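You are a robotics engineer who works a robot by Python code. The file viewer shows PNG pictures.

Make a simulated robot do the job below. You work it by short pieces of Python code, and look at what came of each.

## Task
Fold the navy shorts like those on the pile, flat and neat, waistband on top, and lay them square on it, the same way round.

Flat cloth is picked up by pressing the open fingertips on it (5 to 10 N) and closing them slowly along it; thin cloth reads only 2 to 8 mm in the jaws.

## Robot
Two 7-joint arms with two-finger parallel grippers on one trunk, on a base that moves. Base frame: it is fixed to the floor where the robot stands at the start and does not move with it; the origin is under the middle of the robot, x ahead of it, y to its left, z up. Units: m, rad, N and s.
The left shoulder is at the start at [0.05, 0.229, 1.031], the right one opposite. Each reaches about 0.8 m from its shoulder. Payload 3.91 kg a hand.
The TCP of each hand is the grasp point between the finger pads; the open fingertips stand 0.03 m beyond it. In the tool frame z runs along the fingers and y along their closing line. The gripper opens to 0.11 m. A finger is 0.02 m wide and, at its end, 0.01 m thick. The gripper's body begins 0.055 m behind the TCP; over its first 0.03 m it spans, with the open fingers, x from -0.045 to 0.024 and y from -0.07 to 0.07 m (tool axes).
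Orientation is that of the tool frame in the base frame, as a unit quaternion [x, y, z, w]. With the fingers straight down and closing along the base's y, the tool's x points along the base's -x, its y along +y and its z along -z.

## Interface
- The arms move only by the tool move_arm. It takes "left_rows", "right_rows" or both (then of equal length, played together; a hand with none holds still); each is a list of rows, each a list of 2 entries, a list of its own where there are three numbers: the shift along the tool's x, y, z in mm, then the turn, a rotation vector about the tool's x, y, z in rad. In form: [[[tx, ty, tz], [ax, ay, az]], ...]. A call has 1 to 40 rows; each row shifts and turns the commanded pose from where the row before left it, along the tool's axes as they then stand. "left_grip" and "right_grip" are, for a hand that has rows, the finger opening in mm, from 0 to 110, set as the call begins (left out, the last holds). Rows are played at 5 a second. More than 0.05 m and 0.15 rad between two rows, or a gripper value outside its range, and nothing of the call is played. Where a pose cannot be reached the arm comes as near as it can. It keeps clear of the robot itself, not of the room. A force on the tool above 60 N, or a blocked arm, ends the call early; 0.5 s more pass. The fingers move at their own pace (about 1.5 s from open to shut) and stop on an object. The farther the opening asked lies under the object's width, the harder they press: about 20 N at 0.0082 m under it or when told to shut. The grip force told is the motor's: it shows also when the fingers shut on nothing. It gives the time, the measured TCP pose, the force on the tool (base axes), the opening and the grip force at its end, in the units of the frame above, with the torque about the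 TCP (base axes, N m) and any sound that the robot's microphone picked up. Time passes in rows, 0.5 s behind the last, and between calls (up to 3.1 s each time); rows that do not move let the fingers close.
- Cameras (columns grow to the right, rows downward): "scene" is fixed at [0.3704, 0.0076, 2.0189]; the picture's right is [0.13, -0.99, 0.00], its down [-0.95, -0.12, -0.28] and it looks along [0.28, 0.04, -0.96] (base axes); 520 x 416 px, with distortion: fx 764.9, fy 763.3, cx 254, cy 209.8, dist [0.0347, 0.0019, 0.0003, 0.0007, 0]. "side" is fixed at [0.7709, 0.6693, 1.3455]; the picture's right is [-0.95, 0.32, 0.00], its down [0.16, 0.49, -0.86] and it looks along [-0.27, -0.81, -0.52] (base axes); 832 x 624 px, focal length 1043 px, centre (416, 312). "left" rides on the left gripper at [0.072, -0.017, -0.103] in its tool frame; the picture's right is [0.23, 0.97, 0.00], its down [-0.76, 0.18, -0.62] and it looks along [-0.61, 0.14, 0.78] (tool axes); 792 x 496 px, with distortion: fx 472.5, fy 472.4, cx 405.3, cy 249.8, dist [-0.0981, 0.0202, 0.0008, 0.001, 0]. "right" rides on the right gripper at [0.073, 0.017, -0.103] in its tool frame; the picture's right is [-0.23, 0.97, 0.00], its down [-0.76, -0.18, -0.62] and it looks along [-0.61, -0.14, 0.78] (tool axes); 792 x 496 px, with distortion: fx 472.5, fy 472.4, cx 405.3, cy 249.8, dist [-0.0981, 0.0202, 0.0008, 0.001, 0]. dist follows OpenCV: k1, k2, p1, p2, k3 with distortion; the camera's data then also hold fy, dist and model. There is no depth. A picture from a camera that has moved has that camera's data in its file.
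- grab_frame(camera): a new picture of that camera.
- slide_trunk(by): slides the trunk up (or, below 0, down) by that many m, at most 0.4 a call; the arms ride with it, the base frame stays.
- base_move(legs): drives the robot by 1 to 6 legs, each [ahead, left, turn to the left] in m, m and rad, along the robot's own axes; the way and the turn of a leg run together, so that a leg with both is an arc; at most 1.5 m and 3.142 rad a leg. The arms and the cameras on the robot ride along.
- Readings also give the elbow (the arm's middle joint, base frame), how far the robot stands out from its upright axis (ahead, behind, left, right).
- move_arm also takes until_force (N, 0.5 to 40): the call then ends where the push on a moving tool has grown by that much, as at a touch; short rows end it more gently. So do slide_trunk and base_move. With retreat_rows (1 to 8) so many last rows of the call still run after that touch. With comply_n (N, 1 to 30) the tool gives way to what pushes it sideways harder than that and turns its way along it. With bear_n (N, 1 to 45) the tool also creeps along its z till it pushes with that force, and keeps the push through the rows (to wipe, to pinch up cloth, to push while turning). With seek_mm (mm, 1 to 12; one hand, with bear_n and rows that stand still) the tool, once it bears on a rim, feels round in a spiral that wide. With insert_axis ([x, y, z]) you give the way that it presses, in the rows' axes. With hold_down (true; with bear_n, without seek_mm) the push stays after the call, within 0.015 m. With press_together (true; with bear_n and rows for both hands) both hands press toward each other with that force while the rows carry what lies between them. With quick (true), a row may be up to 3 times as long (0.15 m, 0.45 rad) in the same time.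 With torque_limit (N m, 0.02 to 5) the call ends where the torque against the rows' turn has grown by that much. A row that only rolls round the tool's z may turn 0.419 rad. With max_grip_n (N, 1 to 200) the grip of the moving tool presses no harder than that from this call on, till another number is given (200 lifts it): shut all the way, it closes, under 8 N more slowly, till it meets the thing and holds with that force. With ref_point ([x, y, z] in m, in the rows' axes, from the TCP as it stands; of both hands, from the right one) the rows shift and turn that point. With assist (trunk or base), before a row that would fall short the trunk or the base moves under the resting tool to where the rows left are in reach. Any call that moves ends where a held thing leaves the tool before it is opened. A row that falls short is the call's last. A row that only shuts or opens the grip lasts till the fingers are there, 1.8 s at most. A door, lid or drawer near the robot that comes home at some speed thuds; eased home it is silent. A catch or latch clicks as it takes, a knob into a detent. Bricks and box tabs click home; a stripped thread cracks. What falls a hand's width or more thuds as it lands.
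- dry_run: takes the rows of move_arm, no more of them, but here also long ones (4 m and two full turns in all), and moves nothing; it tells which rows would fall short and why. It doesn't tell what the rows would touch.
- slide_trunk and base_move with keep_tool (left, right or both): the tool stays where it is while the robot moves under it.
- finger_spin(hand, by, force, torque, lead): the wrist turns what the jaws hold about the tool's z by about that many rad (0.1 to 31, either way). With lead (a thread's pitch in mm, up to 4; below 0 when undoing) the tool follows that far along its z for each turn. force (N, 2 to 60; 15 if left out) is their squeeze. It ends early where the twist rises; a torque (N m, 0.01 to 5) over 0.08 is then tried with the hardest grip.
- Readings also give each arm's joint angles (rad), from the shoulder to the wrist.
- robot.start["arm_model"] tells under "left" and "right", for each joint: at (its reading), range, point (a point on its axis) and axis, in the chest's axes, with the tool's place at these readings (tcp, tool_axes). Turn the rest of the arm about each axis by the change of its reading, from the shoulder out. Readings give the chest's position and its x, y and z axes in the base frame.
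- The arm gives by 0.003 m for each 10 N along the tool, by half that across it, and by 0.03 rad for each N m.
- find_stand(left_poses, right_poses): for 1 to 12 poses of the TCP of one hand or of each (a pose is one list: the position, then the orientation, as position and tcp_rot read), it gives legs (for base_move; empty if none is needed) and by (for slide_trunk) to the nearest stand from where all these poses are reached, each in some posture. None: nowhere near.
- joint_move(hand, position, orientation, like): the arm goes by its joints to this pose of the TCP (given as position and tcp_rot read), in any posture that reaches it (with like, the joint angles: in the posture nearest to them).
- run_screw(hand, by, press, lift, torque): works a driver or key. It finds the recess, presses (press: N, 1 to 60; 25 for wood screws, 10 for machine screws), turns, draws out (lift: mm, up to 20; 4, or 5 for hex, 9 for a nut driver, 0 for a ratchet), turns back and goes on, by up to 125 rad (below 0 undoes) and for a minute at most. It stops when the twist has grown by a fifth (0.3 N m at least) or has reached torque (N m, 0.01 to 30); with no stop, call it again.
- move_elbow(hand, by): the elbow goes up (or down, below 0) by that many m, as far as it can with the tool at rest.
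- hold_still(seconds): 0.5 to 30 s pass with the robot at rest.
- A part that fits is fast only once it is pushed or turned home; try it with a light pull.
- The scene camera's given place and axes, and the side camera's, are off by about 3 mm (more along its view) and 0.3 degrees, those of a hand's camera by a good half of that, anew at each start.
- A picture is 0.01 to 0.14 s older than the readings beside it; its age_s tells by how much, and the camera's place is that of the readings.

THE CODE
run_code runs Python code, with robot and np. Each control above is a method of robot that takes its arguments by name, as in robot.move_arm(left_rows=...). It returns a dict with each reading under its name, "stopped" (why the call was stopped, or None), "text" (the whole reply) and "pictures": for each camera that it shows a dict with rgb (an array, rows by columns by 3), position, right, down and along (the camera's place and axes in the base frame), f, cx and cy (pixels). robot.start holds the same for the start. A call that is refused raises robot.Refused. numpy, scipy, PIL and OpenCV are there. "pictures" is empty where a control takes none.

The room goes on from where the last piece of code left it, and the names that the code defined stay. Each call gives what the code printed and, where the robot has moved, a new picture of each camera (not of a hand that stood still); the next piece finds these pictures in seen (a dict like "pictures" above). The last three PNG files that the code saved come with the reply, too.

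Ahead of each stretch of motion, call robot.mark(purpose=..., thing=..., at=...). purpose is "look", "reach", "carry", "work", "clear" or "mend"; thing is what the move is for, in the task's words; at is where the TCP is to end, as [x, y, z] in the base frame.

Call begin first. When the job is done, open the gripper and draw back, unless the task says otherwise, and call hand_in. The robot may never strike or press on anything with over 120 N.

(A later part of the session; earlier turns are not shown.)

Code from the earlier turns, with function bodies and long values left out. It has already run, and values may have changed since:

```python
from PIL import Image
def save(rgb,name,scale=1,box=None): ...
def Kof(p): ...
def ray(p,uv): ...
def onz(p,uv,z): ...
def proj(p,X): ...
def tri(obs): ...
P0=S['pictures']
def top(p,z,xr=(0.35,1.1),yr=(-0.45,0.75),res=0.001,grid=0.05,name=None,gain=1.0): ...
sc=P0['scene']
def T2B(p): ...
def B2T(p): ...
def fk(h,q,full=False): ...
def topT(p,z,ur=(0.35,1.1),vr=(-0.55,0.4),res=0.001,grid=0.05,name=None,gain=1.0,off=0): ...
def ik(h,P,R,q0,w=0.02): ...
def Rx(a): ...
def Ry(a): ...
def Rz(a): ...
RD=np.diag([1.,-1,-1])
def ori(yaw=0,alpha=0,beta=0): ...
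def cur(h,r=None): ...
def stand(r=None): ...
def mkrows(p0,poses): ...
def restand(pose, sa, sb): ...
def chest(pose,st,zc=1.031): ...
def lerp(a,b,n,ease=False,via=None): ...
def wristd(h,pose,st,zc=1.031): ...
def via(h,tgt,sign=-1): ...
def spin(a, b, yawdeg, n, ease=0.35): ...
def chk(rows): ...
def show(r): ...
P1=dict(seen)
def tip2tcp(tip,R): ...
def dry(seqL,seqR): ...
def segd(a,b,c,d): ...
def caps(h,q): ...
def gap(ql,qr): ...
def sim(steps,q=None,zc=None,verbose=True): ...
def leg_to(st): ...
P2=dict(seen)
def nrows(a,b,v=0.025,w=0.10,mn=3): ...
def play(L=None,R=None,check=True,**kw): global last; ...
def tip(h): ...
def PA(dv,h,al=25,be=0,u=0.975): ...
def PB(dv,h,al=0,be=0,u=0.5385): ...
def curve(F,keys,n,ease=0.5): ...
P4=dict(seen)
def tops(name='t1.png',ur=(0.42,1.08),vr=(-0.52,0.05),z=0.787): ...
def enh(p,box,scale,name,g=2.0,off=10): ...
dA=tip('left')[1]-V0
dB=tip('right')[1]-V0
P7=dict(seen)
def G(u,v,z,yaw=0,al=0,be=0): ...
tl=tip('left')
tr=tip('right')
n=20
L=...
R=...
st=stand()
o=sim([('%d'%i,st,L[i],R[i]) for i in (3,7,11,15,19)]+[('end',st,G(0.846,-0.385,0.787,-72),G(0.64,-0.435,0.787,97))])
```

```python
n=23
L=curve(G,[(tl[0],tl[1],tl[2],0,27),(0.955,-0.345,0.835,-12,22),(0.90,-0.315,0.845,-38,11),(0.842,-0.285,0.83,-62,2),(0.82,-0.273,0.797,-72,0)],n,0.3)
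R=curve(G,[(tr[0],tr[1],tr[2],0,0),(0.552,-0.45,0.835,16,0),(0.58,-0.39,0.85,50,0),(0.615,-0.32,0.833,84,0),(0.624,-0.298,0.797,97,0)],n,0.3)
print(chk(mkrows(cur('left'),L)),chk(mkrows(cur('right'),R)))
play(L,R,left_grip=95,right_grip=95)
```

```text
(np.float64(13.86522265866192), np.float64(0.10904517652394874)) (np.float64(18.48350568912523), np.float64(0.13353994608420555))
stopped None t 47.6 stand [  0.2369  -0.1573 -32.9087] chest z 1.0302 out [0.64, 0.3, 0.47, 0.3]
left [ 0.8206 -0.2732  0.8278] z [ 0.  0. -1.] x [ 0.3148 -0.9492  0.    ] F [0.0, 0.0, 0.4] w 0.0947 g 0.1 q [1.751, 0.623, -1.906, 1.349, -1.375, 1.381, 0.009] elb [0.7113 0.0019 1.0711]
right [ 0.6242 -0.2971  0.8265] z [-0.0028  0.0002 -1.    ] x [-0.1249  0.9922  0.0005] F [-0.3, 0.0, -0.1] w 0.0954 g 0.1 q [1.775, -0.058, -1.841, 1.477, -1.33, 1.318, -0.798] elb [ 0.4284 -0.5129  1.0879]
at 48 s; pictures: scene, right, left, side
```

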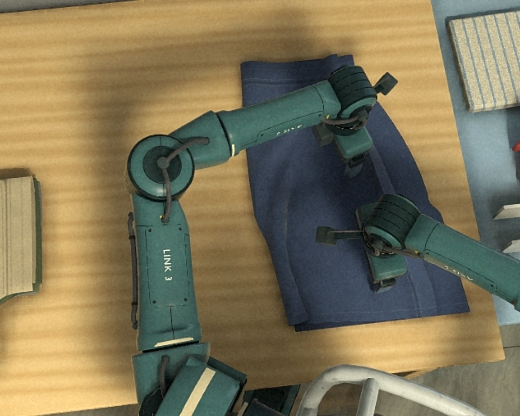

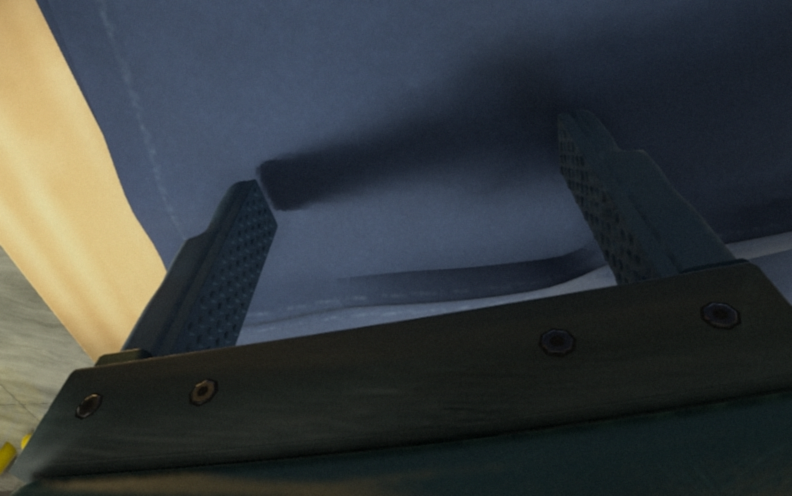

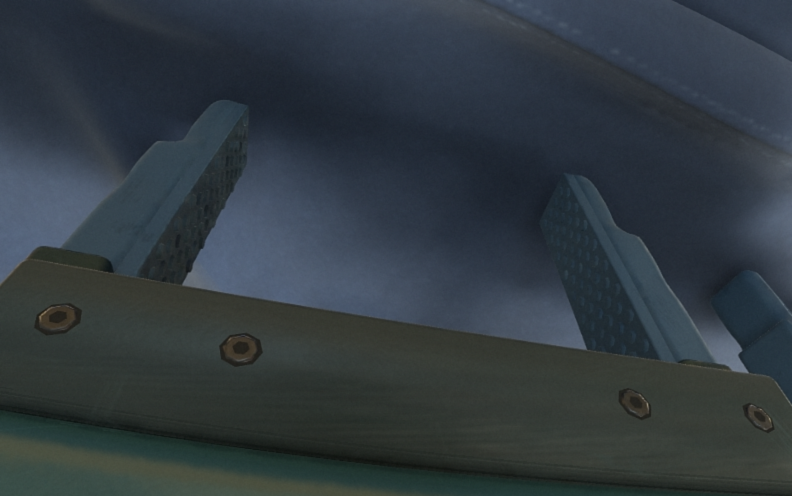

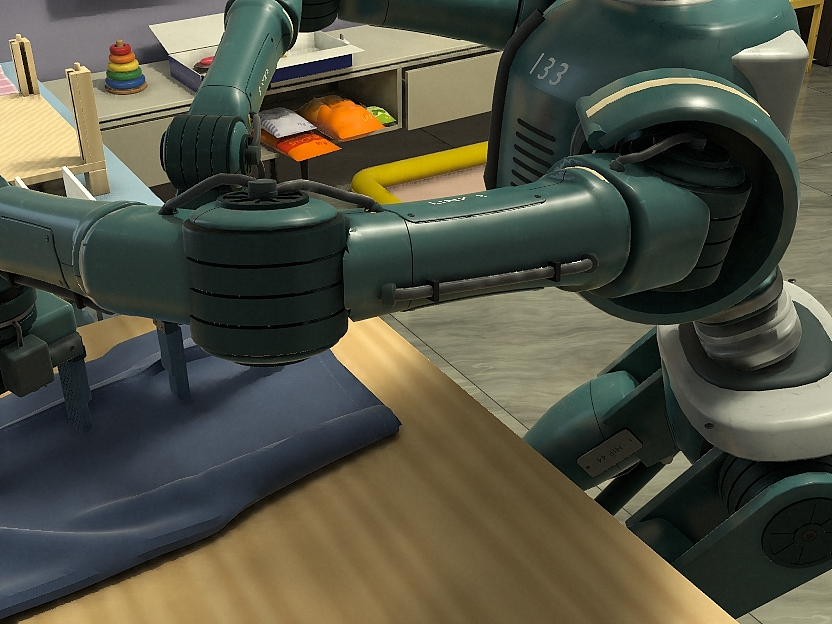

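```python
Z=[[0,0,0],[0,0,0]]
rows=[[[0,0,3],[0,0,0]],[[0,0,2],[0,0,0]]]+[Z]*6
robot.mark(purpose='work',thing='navy shorts, smooth the top leg outward',at=T2B([0.64,-0.435,0.817]).tolist())
last=robot.move_arm(left_rows=rows,right_rows=rows,bear_n=2);show(last);print(tip('left'),tip('right'))
P8=dict(seen)
```

```text
stopped None t 49.6 stand [  0.2369  -0.1574 -32.9087] chest z 1.0302 out [0.64, 0.3, 0.47, 0.3]
left [ 0.8206 -0.2729  0.8171] z [ 0.  0. -1.] x [ 0.3148 -0.9492  0.    ] F [-0.2, -0.1, 0.2] w 0.0947 g 0.1 q [1.731, 0.623, -1.911, 1.349, -1.386, 1.361, 0.009] elb [0.7125 0.0015 1.066 ]
right [ 0.6246 -0.2976  0.8154] z [-0.0028  0.0002 -1.    ] x [-0.1233  0.9924  0.0005] F [0.0, 0.0, 0.6] w 0.0954 g 0.1 q [1.758, -0.061, -1.857, 1.473, -1.347, 1.302, -0.794] elb [ 0.4294 -0.5135  1.0819]
[ 0.8206 -0.2729  0.7871] [ 0.6245 -0.2976  0.7854]
at 50 s; pictures: scene, right, left, side
```

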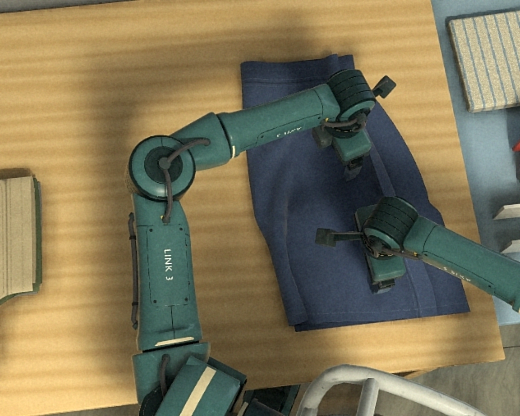

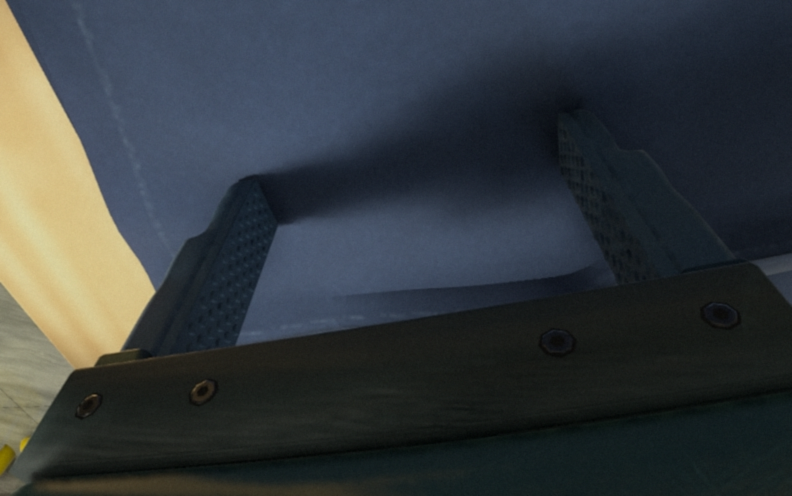

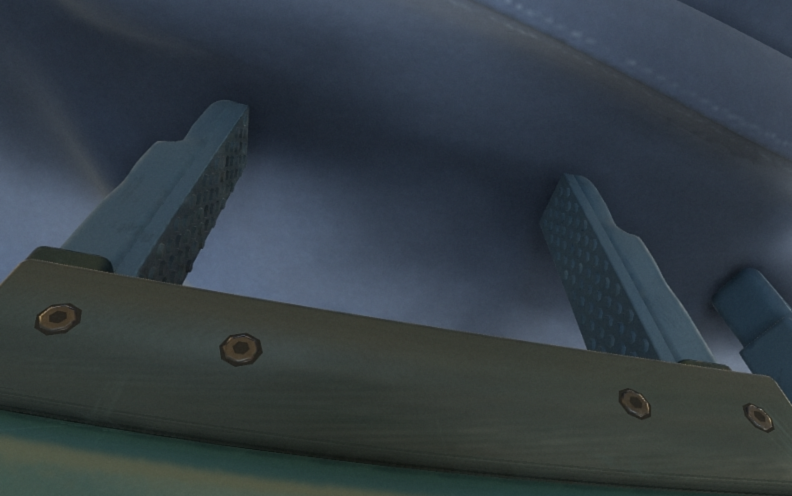

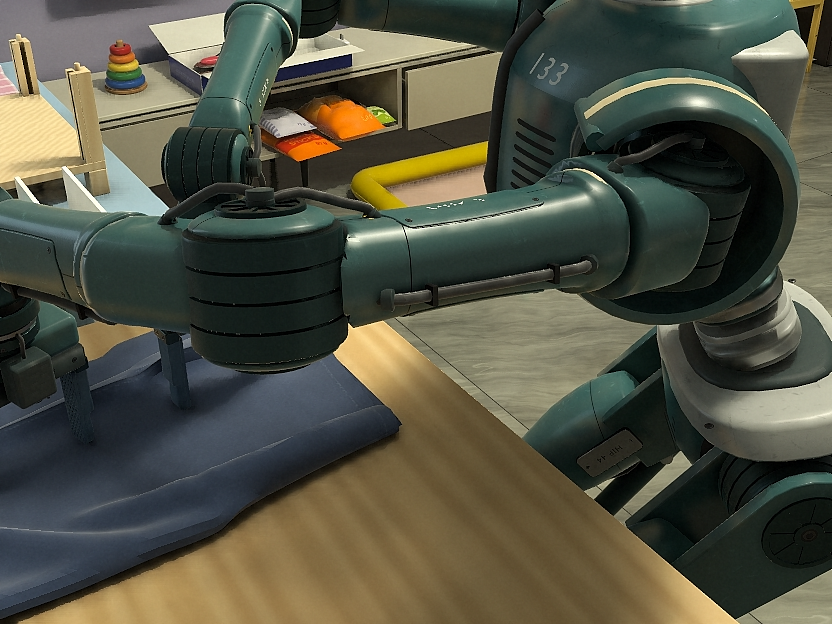

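```python
Lr=[Z]*3+[[[4,0,0],[0,0,0]]]*5
Rr=[Z]*3+[[[-4,0,0],[0,0,0]]]*5
last=robot.move_arm(left_rows=Lr,right_rows=Rr,bear_n=1.5);show(last);print(tip('left'),tip('right'))
p=tops()
```

```text
stopped None t 51.7 stand [  0.2369  -0.1573 -32.9087] chest z 1.0302 out [0.66, 0.3, 0.45, 0.3]
left [ 0.8263 -0.2923  0.8132] z [ 0.  0. -1.] x [ 0.3148 -0.9492  0.    ] F [-0.1, 0.1, 0.5] w 0.0947 g 0.0 q [1.707, 0.553, -1.901, 1.255, -1.377, 1.363, -0.014] elb [ 0.7123 -0.02    1.0611]
right [ 0.6263 -0.3168  0.8143] z [-0.0042  0.0017 -1.    ] x [-0.1233  0.9924  0.0022] F [0.0, 1.5, 2.1] w 0.0954 g 0.0 q [1.752, -0.017, -1.862, 1.478, -1.353, 1.3, -0.833] elb [ 0.4234 -0.5255  1.0808]
[ 0.8263 -0.2923  0.7832] [ 0.6261 -0.3168  0.7843]
at 52 s; pictures: scene, right, left, side, t1.png
```

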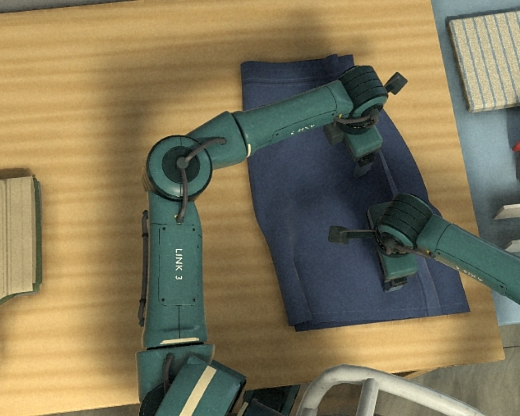

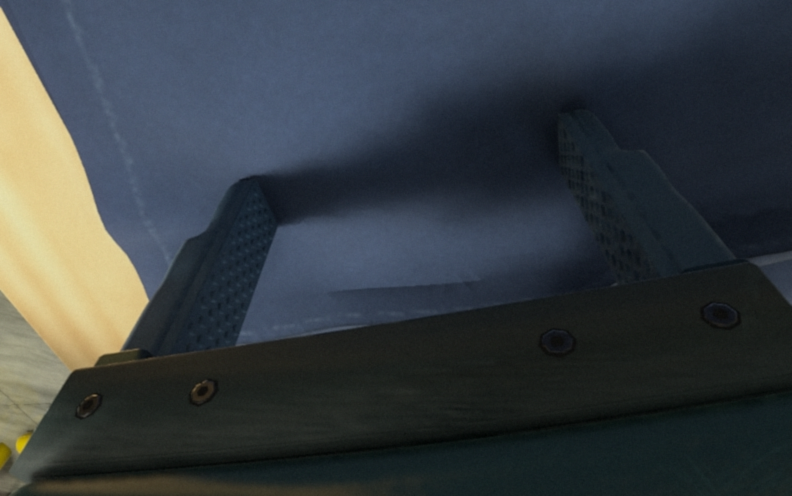

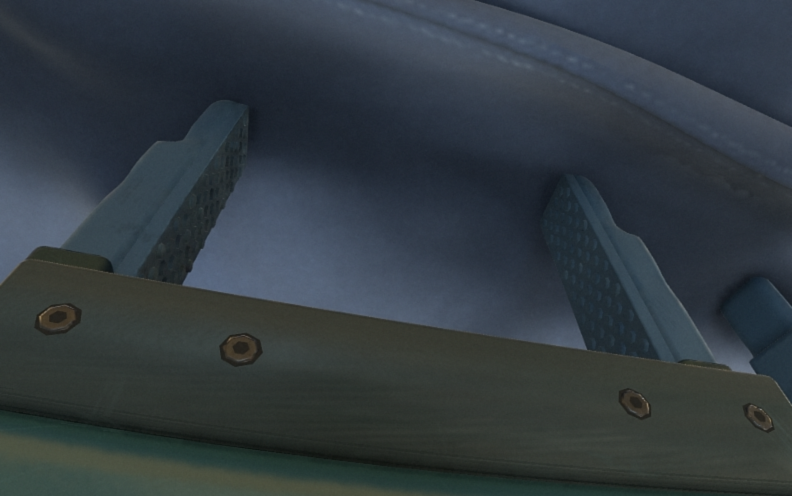

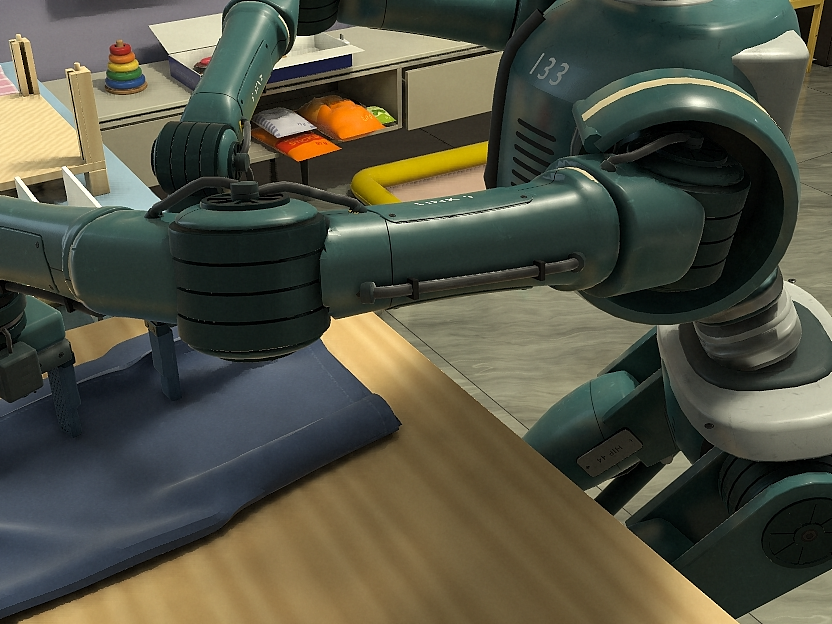

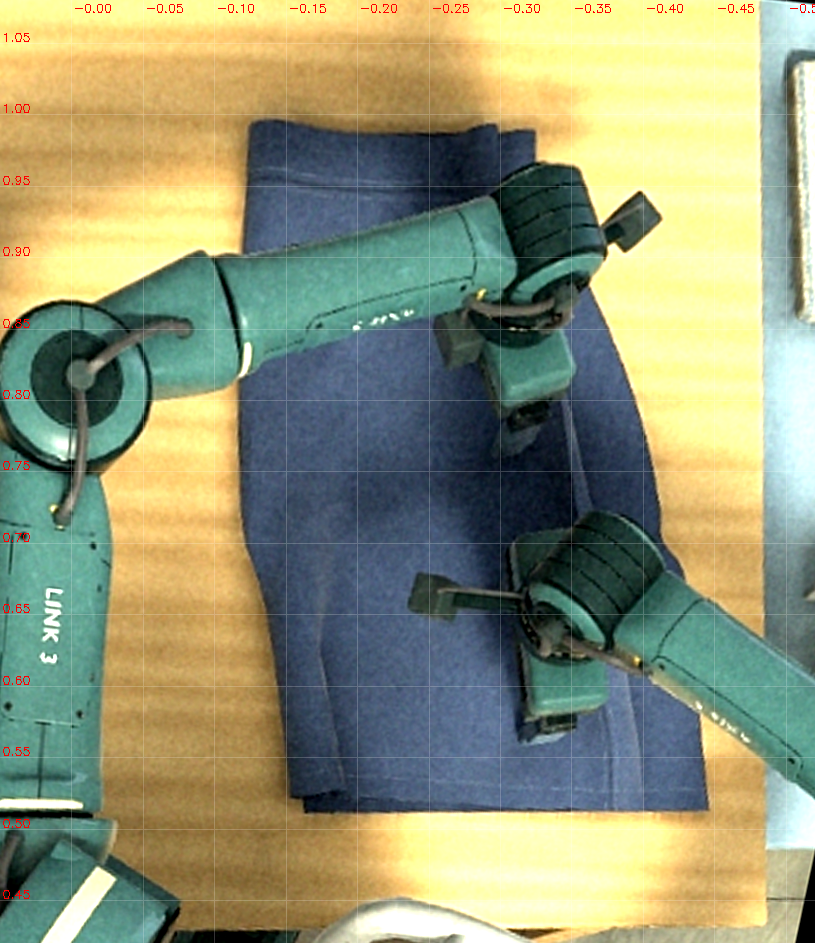

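```python
Lr=[[[4,0,0],[0,0,0]]]*5
Rr=[[[-4,0,0],[0,0,0]]]*5
last=robot.move_arm(left_rows=Lr,right_rows=Rr,bear_n=1.5);show(last);print(tip('left'),tip('right'))
p=tops()
```

```text
stopped None t 53.1 stand [  0.2369  -0.1573 -32.9087] chest z 1.0302 out [0.67, 0.3, 0.43, 0.3]
left [ 0.833  -0.3108  0.8118] z [ 0.  0. -1.] x [ 0.3131 -0.9497  0.    ] F [-0.8, 0.5, 1.6] w 0.0947 g 0.3 q [1.686, 0.483, -1.89, 1.152, -1.367, 1.374, -0.045] elb [ 0.71   -0.0421  1.0569]
right [ 0.629  -0.3371  0.8145] z [-0.0013  0.0015 -1.    ] x [-0.1233  0.9924  0.0016] F [-0.2, 1.5, 1.8] w 0.0954 g 0.4 q [1.749, 0.024, -1.868, 1.477, -1.354, 1.304, -0.874] elb [ 0.4175 -0.5363  1.0797]
[ 0.833  -0.3108  0.7818] [ 0.6289 -0.337   0.7845]
at 53 s; pictures: scene, right, left, side, t1.png
```

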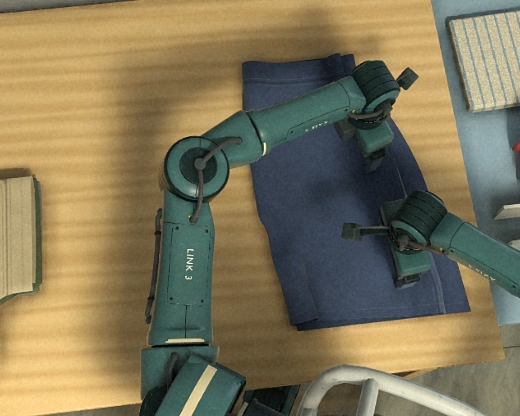

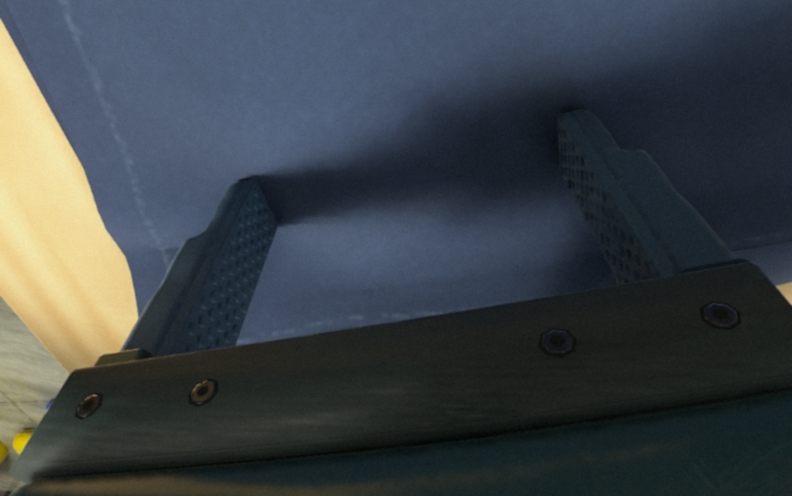

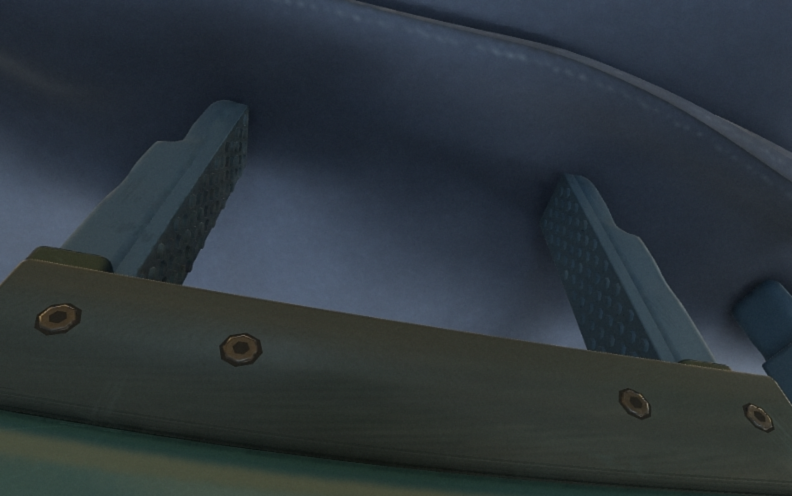

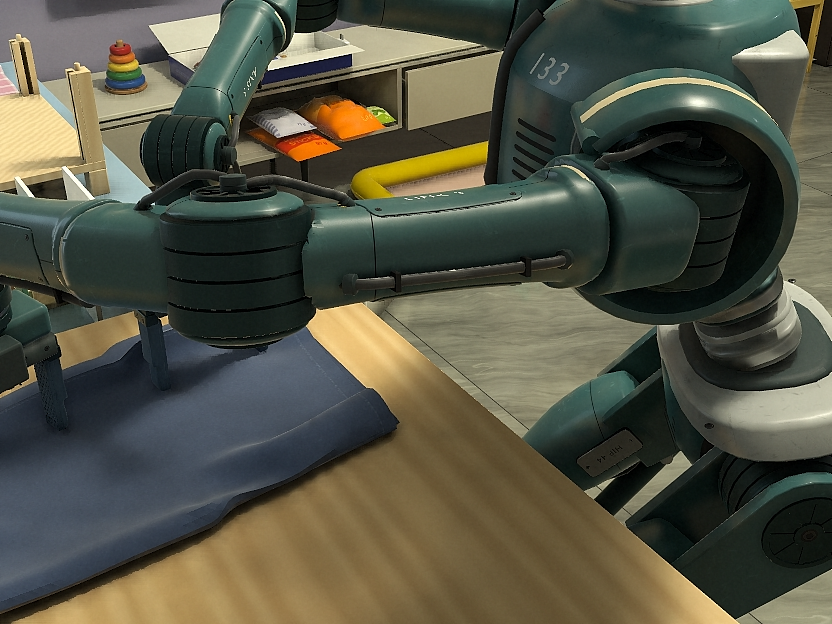

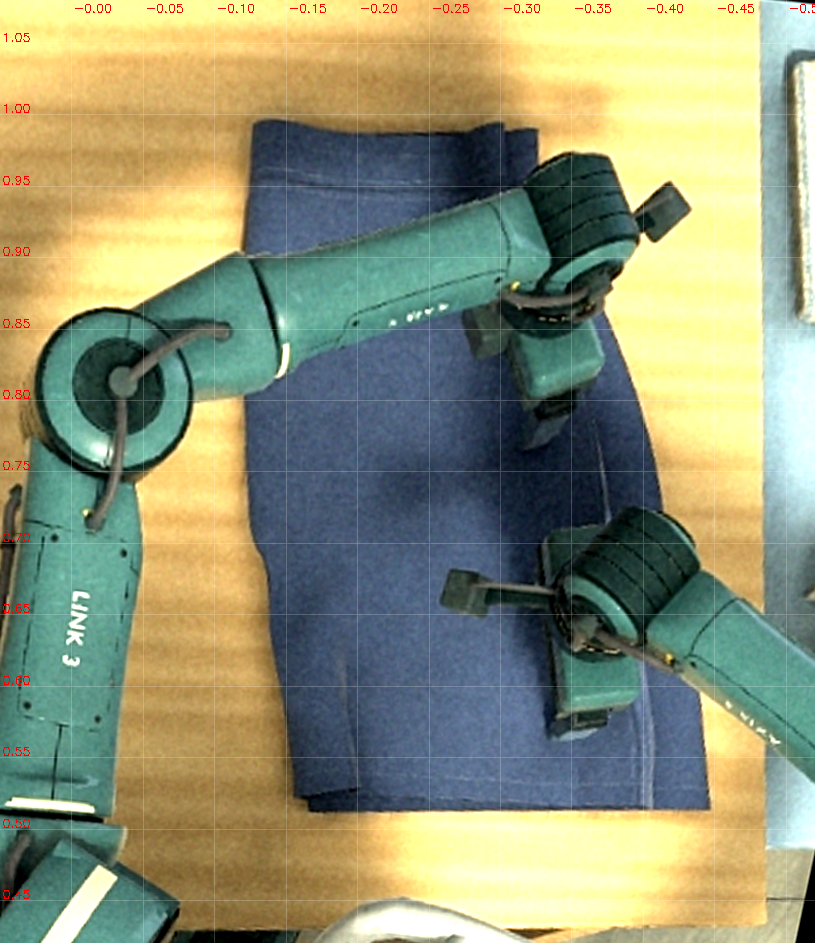

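```python
Lr=[[[2.5,0,0],[0,0,0]]]*4
Rr=[[[-4,0,0],[0,0,0]]]*4
last=robot.move_arm(left_rows=Lr,right_rows=Rr,bear_n=1.2);show(last);print(tip('left'),tip('right'))
p=tops()
```

```text
stopped None t 54.3 stand [  0.2369  -0.1573 -32.9087] chest z 1.0302 out [0.68, 0.3, 0.42, 0.3]
left [ 0.8355 -0.3211  0.8122] z [ 0.0014  0.0015 -1.    ] x [ 0.3131 -0.9497 -0.001 ] F [-0.6, 0.7, 1.3] w 0.0947 g 0.3 q [1.677, 0.445, -1.883, 1.094, -1.361, 1.379, -0.061] elb [ 0.7081 -0.054   1.0549]
right [ 0.6312 -0.3531  0.8146] z [-0.0042  0.0017 -1.    ] x [-0.1233  0.9924  0.0022] F [-0.4, 0.8, 0.9] w 0.0954 g 0.1 q [1.747, 0.056, -1.869, 1.471, -1.356, 1.307, -0.911] elb [ 0.4125 -0.5444  1.079 ]
[ 0.8356 -0.321   0.7822] [ 0.631  -0.3531  0.7846]
at 55 s; pictures: scene, right, left, side, t1.png
```

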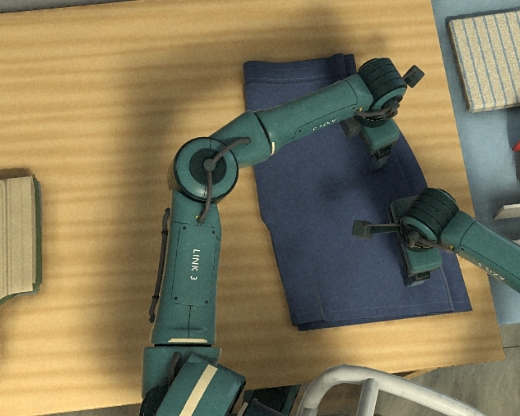

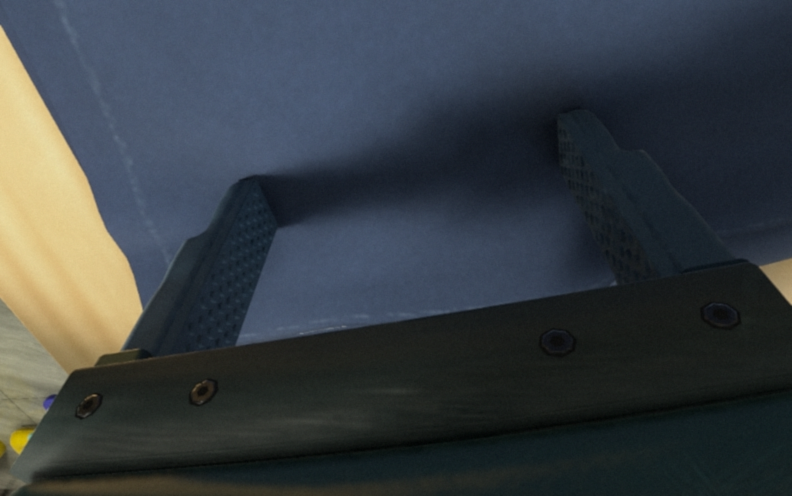

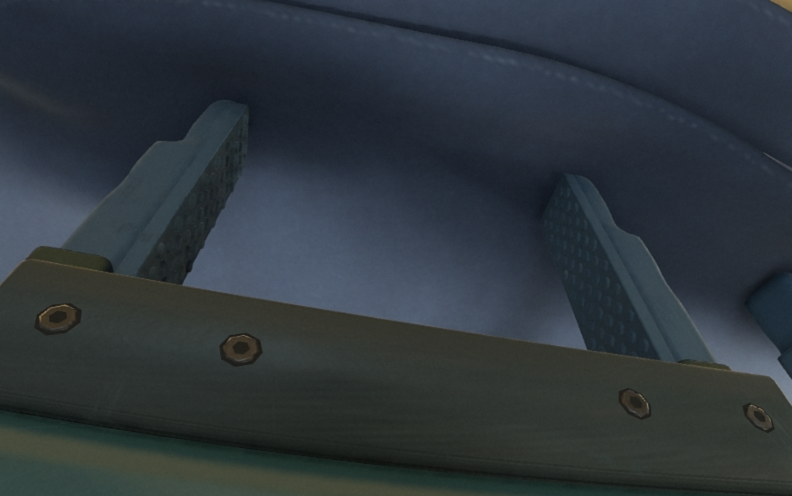

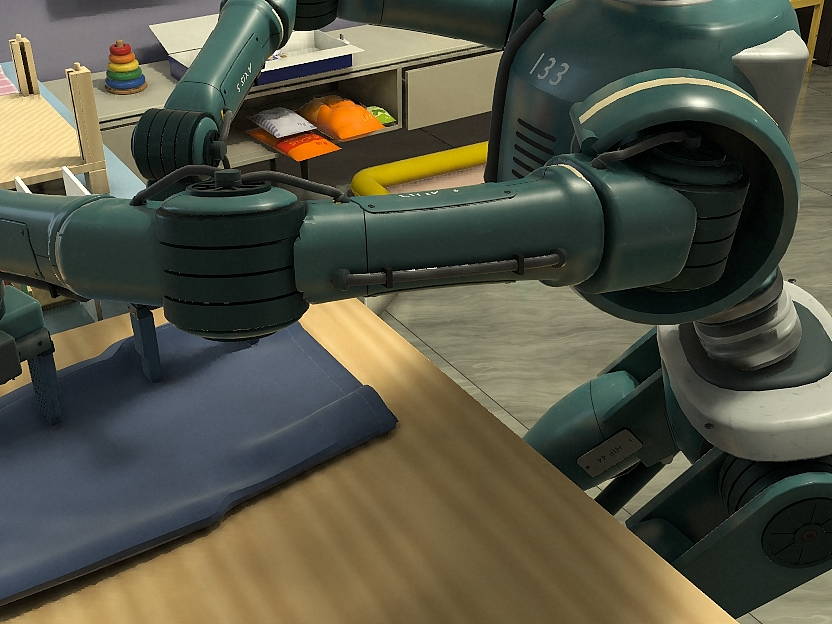

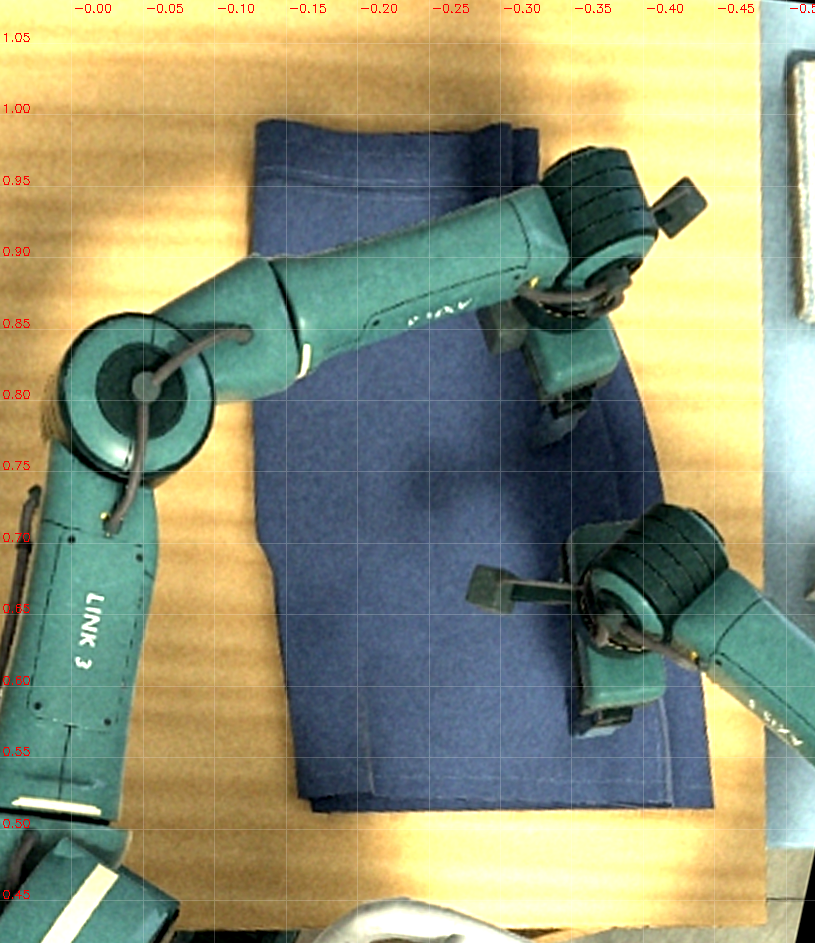

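```python
Lr=[[[3,0,0],[0,0,0]]]*3
Rr=[[[-3,0,0],[0,0,0]]]*3
last=robot.move_arm(left_rows=Lr,right_rows=Rr,bear_n=1.2);print(tip('left'),tip('right'))
Lr=[[[2,0,-2.5],[0,0,0]]]+[[[5.5,0,0],[0,0,0]]]*12
Rr=[[[-2,0,-2],[0,0,0]]]+[[[-6.3,0,0],[0,0,0]]]*12
d=robot.dry_run(left_rows=Lr,right_rows=Rr);print(d['text'])
if 'every row' in d['text']:
    last=robot.move_arm(left_rows=Lr,right_rows=Rr);show(last);print(tip('left'),tip('right'))
p=tops()
```

```text
[ 0.8383 -0.3293  0.7827] [ 0.632  -0.3617  0.7844]
every row is in reach
stopped None t 59.1 stand [  0.2369  -0.1573 -32.9087] chest z 1.0302 out [0.74, 0.3, 0.3, 0.34]
left [ 0.8597 -0.3935  0.8136] z [-0.0014 -0.0015 -1.    ] x [ 0.3131 -0.9497  0.001 ] F [-0.1, -0.1, 0.2] w 0.0947 g 0.1 q [1.578, 0.044, -1.84, 0.391, -1.319, 1.477, -0.342] elb [ 0.6606 -0.1691  1.0271]
right [ 0.6419 -0.4392  0.8162] z [-0.0028  0.0002 -1.    ] x [-0.1233  0.9924  0.0005] F [0.2, 0.2, -0.1] w 0.0954 g 0.1 q [1.731, 0.201, -1.88, 1.4, -1.361, 1.332, -1.122] elb [ 0.3859 -0.5821  1.074 ]
[ 0.8596 -0.3935  0.7836] [ 0.6418 -0.4392  0.7862]
at 59 s; pictures: scene, right, left, side, t1.png
```

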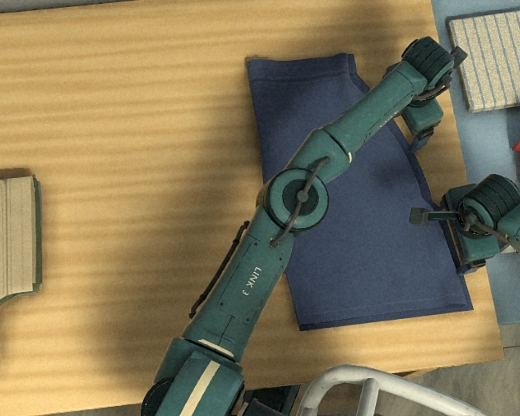

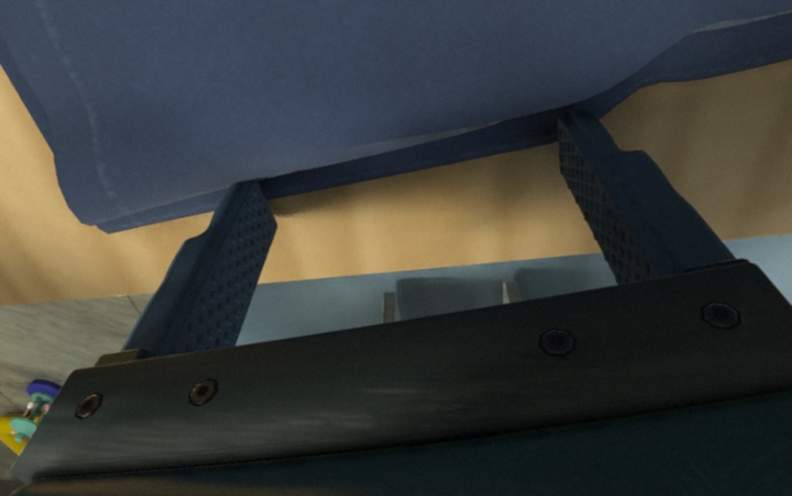

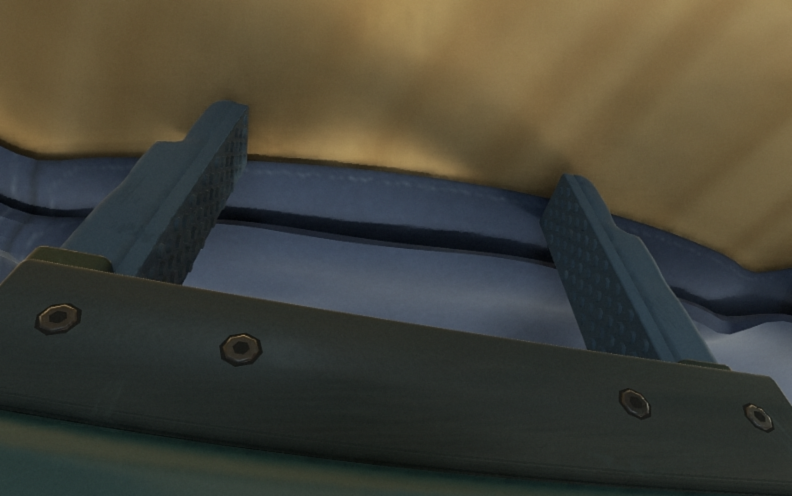

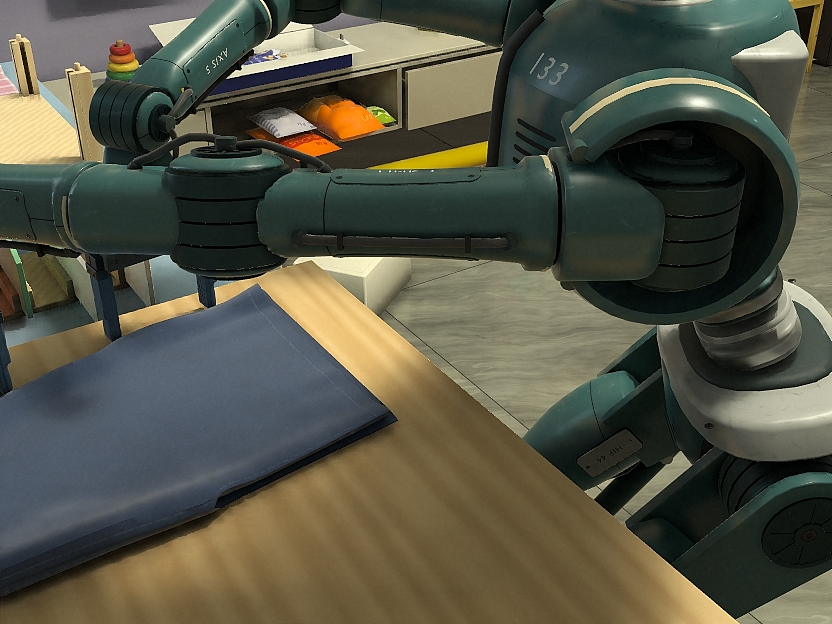

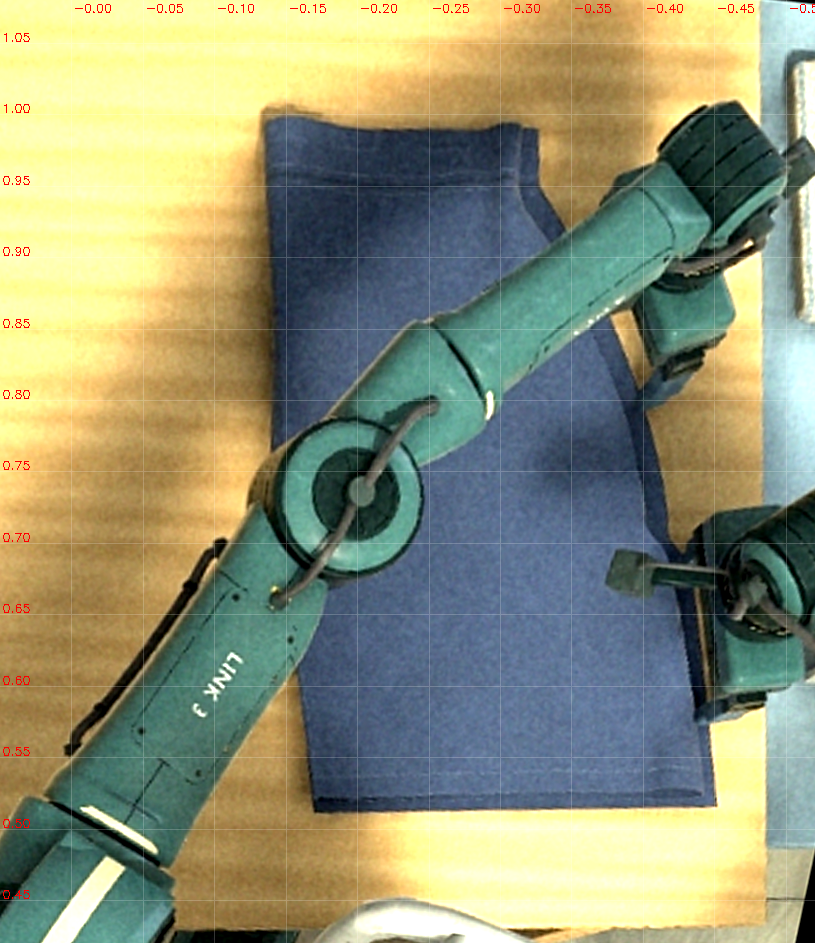

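```python
P9=dict(seen)
for z in(0.815,):
    print('P0 far waist corner',B2T(onz(P0['left'],(480+85/3,30+915/3),z)),'far edge',B2T(onz(P0['left'],(600,334.5),z)),'fold',B2T(onz(P0['left'],(731,325),z-0.005)),B2T(onz(P0['left'],(791,229),z-0.005)))
    print('P2 far edge',B2T(onz(P2['left'],(2,132),z)),B2T(onz(P2['left'],(203,195),z)))
    print('scene',B2T(onz(sc,(32.5,176.5),z)),B2T(onz(sc,(32.8,290.5),z)))
HS=0.104
def bar(u,v,z,gam=0,be=0,aL=20,aR=25,hs=None):
    hs=hs or HS
    M=Rz(gam)@Ry(-be);C=np.array([u,v,z]);b=Rz(gam)@np.array([0,1.,0])
    return tip2tcp(C+hs*b,M@Rx(aL)@Rz(-90)@RD),tip2tcp(C-hs*b,M@Rx(aR)@Rz(90)@RD)
st=stand();q0={h:np.array(last[h+'_joint angles']) for h in('left','right')}
o=sim([('a',st,G(0.80,-0.3,0.83,-80),G(0.68,-0.42,0.83,93)),('pinch',st,*bar(0.727,-0.276,0.788)),('l1',st,*bar(0.70,-0.26,0.88)),('l2',st,*bar(0.68,-0.24,0.97))])
q=o[-1][3]
o=sim([('r1',st,*bar(0.66,-0.24,1.11,0,10)),('r2',st,*bar(0.68,-0.26,1.11,-30,25)),('r3',st,*bar(0.70,-0.33,1.11,-60,35)),('r4',st,*bar(0.70,-0.40,1.11,-103,40))],q,zc=1.17)
q=o[-1][3]
for s3,zc in(((0.12,0.57,-20),1.13),((0.13,0.55,-15),1.10)):
    print(s3)
    o=sim([('s',s3,*bar(0.675,0.27,1.09,-90,45)),('m',s3,*bar(0.675,0.38,0.96,-90,55)),('e',s3,*bar(0.675,0.49,0.825,-90,62)),('w',s3,*bar(0.675,0.55,0.87,-90,62))],q,zc=zc)
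```

```text
P0 far waist corner [0.8212 0.242  0.815 ] far edge [0.8228 0.3544 0.815 ] fold [0.8164 0.5242 0.81  ] [0.6691 0.5276 0.81  ]
P2 far edge [0.8202 0.3915 0.815 ] [0.8218 0.2813 0.815 ]
scene [0.8099 0.2403 0.815 ] [0.618  0.2452 0.815 ]
a        eL 0.000 eR 0.000 gap 0.021 [ 1.78  0.55 -1.84  1.34 -1.36  1.45 -0.07] [ 1.77  0.07 -1.83  1.19 -1.29  1.43 -1.13]
pinch    eL 0.000 eR 0.000 gap 0.044 [ 1.82  0.73 -2.01  1.79 -1.44  1.62  0.  ] [ 1.53 -0.04 -1.66  0.75 -1.11  1.4  -1.41]
l1       eL 0.000 eR 0.000 gap 0.044 [ 2.    0.8  -1.92  1.91 -1.29  1.79  0.05] [ 1.69  0.07 -1.6   1.01 -1.05  1.46 -1.22]
l2       eL 0.000 eR 0.000 gap 0.044 [ 2.18  0.83 -1.84  1.92 -1.11  1.97  0.05] [ 1.84  0.07 -1.53  1.06 -0.97  1.56 -1.11]
r1       eL 0.000 eR 0.000 gap 0.044 [ 2.24  0.81 -1.83  2.08 -1.16  1.94  0.23] [ 1.84  0.25 -1.51  1.39 -1.06  1.36 -1.02]
r2       eL 0.000 eR 0.000 gap 0.044 [ 2.25  0.88 -1.87  2.17 -1.6   1.75 -0.26] [ 1.91  0.44 -1.53  1.96 -1.6   1.15 -0.12]
r3       eL 0.000 eR 0.000 gap 0.044 [ 2.13  0.84 -1.86  2.01 -1.85  1.31 -0.72] [ 2.02  0.34 -1.61  2.1  -1.88  1.45  0.58]
r4       eL 0.000 eR 0.000 gap 0.044 [ 1.83  0.66 -1.63  1.54 -1.53  0.92 -1.73] [ 2.1  -0.06 -1.7   1.76 -1.66  1.89  1.18]
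(0.12, 0.57, -20)
s        eL 0.000 eR 0.000 gap 0.044 [ 1.75  0.04 -1.52  0.69 -1.42  0.9  -2.01] [ 2.14  0.33 -1.88  1.81 -1.86  1.73  0.83]
m        eL 0.000 eR 0.000 gap 0.044 [ 1.47  0.54 -1.57  1.3  -1.56  0.5  -1.9 ] [ 1.87 -0.13 -2.03  1.65 -1.96  1.85  1.14]
e        eL 0.000 eR 0.041 gap 0.043 [ 0.91  0.72 -1.16  1.29 -1.21  0.41 -2.67] [ 1.24 -0.36 -1.94  1.22 -2.55  1.97  0.98]
w        eL 0.000 eR 0.094 gap 0.053 [ 0.91  0.91 -1.1   1.42 -1.15  0.49 -2.66] [ 1.3  -0.36 -1.82  1.33 -2.57  1.97  0.92]
(0.13, 0.55, -15)
s        eL 0.000 eR 0.000 gap 0.044 [ 1.79 -0.06 -1.48  0.61 -1.37  0.96 -2.07] [ 2.2   0.4  -1.84  1.87 -1.79  1.84  0.86]
m        eL 0.000 eR 0.000 gap 0.044 [ 1.51  0.47 -1.53  1.29 -1.51  0.56 -1.95] [ 1.93 -0.07 -1.98  1.73 -1.87  1.93  1.19]
e        eL 0.000 eR 0.043 gap 0.042 [ 1.    0.7  -1.22  1.32 -1.23  0.45 -2.6 ] [ 1.47 -0.36 -2.03  1.34 -2.2   1.97  1.16]
w        eL 0.000 eR 0.094 gap 0.050 [ 1.02  0.87 -1.16  1.44 -1.16  0.55 -2.61] [ 1.53 -0.36 -1.88  1.4  -2.21  1.97  1.1 ]
at 59 s; pictures: none, as the robot has not moved
```

```python
ims=[topT(p,0.0,ur=(-1.3,0.9),vr=(-0.3,1.7),res=0.004,grid=0.2,gain=1.6) for p in (P1['right'],P1['left'],P2['right'],P4['right'])]
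Image.fromarray(np.vstack([np.hstack(ims[:2]),np.hstack(ims[2:])])).save('a.png')
enh(P4['right'],(0,200,330,440),3,'b.png',2.5,0)
enh(P1['right'],(0,180,230,496),3,'c.png',1.8,0)
import itertools,time
t0=time.time()
res=[]
qs={'left':np.array([1.75,0.04,-1.52,0.69,-1.42,0.9,-2.01]),'right':np.array([2.14,0.33,-1.88,1.81,-1.86,1.73,0.83])}
for s3 in[(0.13,0.66,-30),(0.13,0.70,-35),(0.14,0.74,-35),(0.14,0.74,-45),(0.16,0.80,-45),(0.20,0.86,-55)]:
  for zc in(1.12,1.2):
    o=sim([('s',s3,*bar(0.68,0.28,1.08,-90,50,25,25)),('m',s3,*bar(0.68,0.39,0.96,-90,55,25,25)),('e',s3,*bar(0.68,0.495,0.825,-90,62,25,25)),('w',s3,*bar(0.68,0.535,0.85,-90,62,25,25))],qs,zc=zc,verbose=False)
    print(s3,zc,[(round(float(x[1]['left']),3),round(float(x[1]['right']),3)) for x in o],round(min(x[2] for x in o),3),np.round(o[2][3]['right'],2))
print(time.time()-t0)
```

```text
(0.13, 0.66, -30) 1.12 [(0.0, 0.0), (0.0, 0.0), (0.0, 0.006), (0.0, 0.04)] 0.038 [ 1.24 -0.36 -1.94  1.23 -2.68  1.97  0.86]
(0.13, 0.66, -30) 1.2 [(0.0, 0.0), (0.0, 0.0), (0.0, 0.017), (0.0, 0.045)] 0.038 [ 1.04 -0.36 -1.99  1.07 -2.82  1.84  0.87]
(0.13, 0.7, -35) 1.12 [(0.0, 0.0), (0.0, 0.0), (0.0, 0.0), (0.0, 0.023)] 0.038 [ 1.26 -0.36 -1.96  1.23 -2.69  1.9   0.82]
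(0.13, 0.7, -35) 1.2 [(0.0, 0.0), (0.0, 0.0), (0.0, 0.014), (0.0, 0.038)] 0.038 [ 1.07 -0.36 -2.03  1.07 -2.82  1.76  0.84]
(0.14, 0.74, -35) 1.12 [(0.0, 0.0), (0.0, 0.0), (0.0, 0.0), (0.0, 0.0)] 0.035 [ 1.52 -0.36 -2.22  1.36 -2.33  1.74  1.05]
(0.14, 0.74, -35) 1.2 [(0.0, 0.0), (0.0, 0.0), (0.0, 0.0), (0.0, 0.0)] 0.038 [ 1.23 -0.36 -2.24  1.13 -2.57  1.7   1.  ]
(0.14, 0.74, -45) 1.12 [(0.0, 0.0), (0.0, 0.0), (0.0, 0.012), (0.0, 0.038)] 0.038 [ 1.22 -0.36 -1.92  1.26 -2.82  1.79  0.7 ]
(0.14, 0.74, -45) 1.2 [(0.0, 0.0), (0.0, 0.0), (0.0, 0.034), (0.0, 0.055)] 0.038 [ 1.13 -0.36 -2.06  1.14 -2.82  1.63  0.8 ]
(0.16, 0.8, -45) 1.12 [(0.0, 0.0), (0.0, 0.0), (0.0, 0.0), (0.0, 0.0)] 0.038 [ 1.53 -0.36 -2.23  1.37 -2.43  1.62  0.98]
(0.16, 0.8, -45) 1.2 [(0.0, 0.0), (0.0, 0.0), (0.0, 0.0), (0.0, 0.0)] 0.038 [ 1.24 -0.36 -2.26  1.14 -2.65  1.58  0.94]
(0.2, 0.86, -55) 1.12 [(0.0, 0.0), (0.0, 0.0), (0.001, 0.0), (0.0, 0.0)] 0.038 [ 1.53 -0.31 -2.22  1.43 -2.56  1.53  0.91]
(0.2, 0.86, -55) 1.2 [(0.0, 0.0), (0.0, 0.0), (0.0, 0.0), (0.0, 0.0)] 0.038 [ 1.31 -0.36 -2.33  1.21 -2.69  1.45  0.95]
2.7983500957489014
at 59 s; pictures: a.png, b.png, c.png
```

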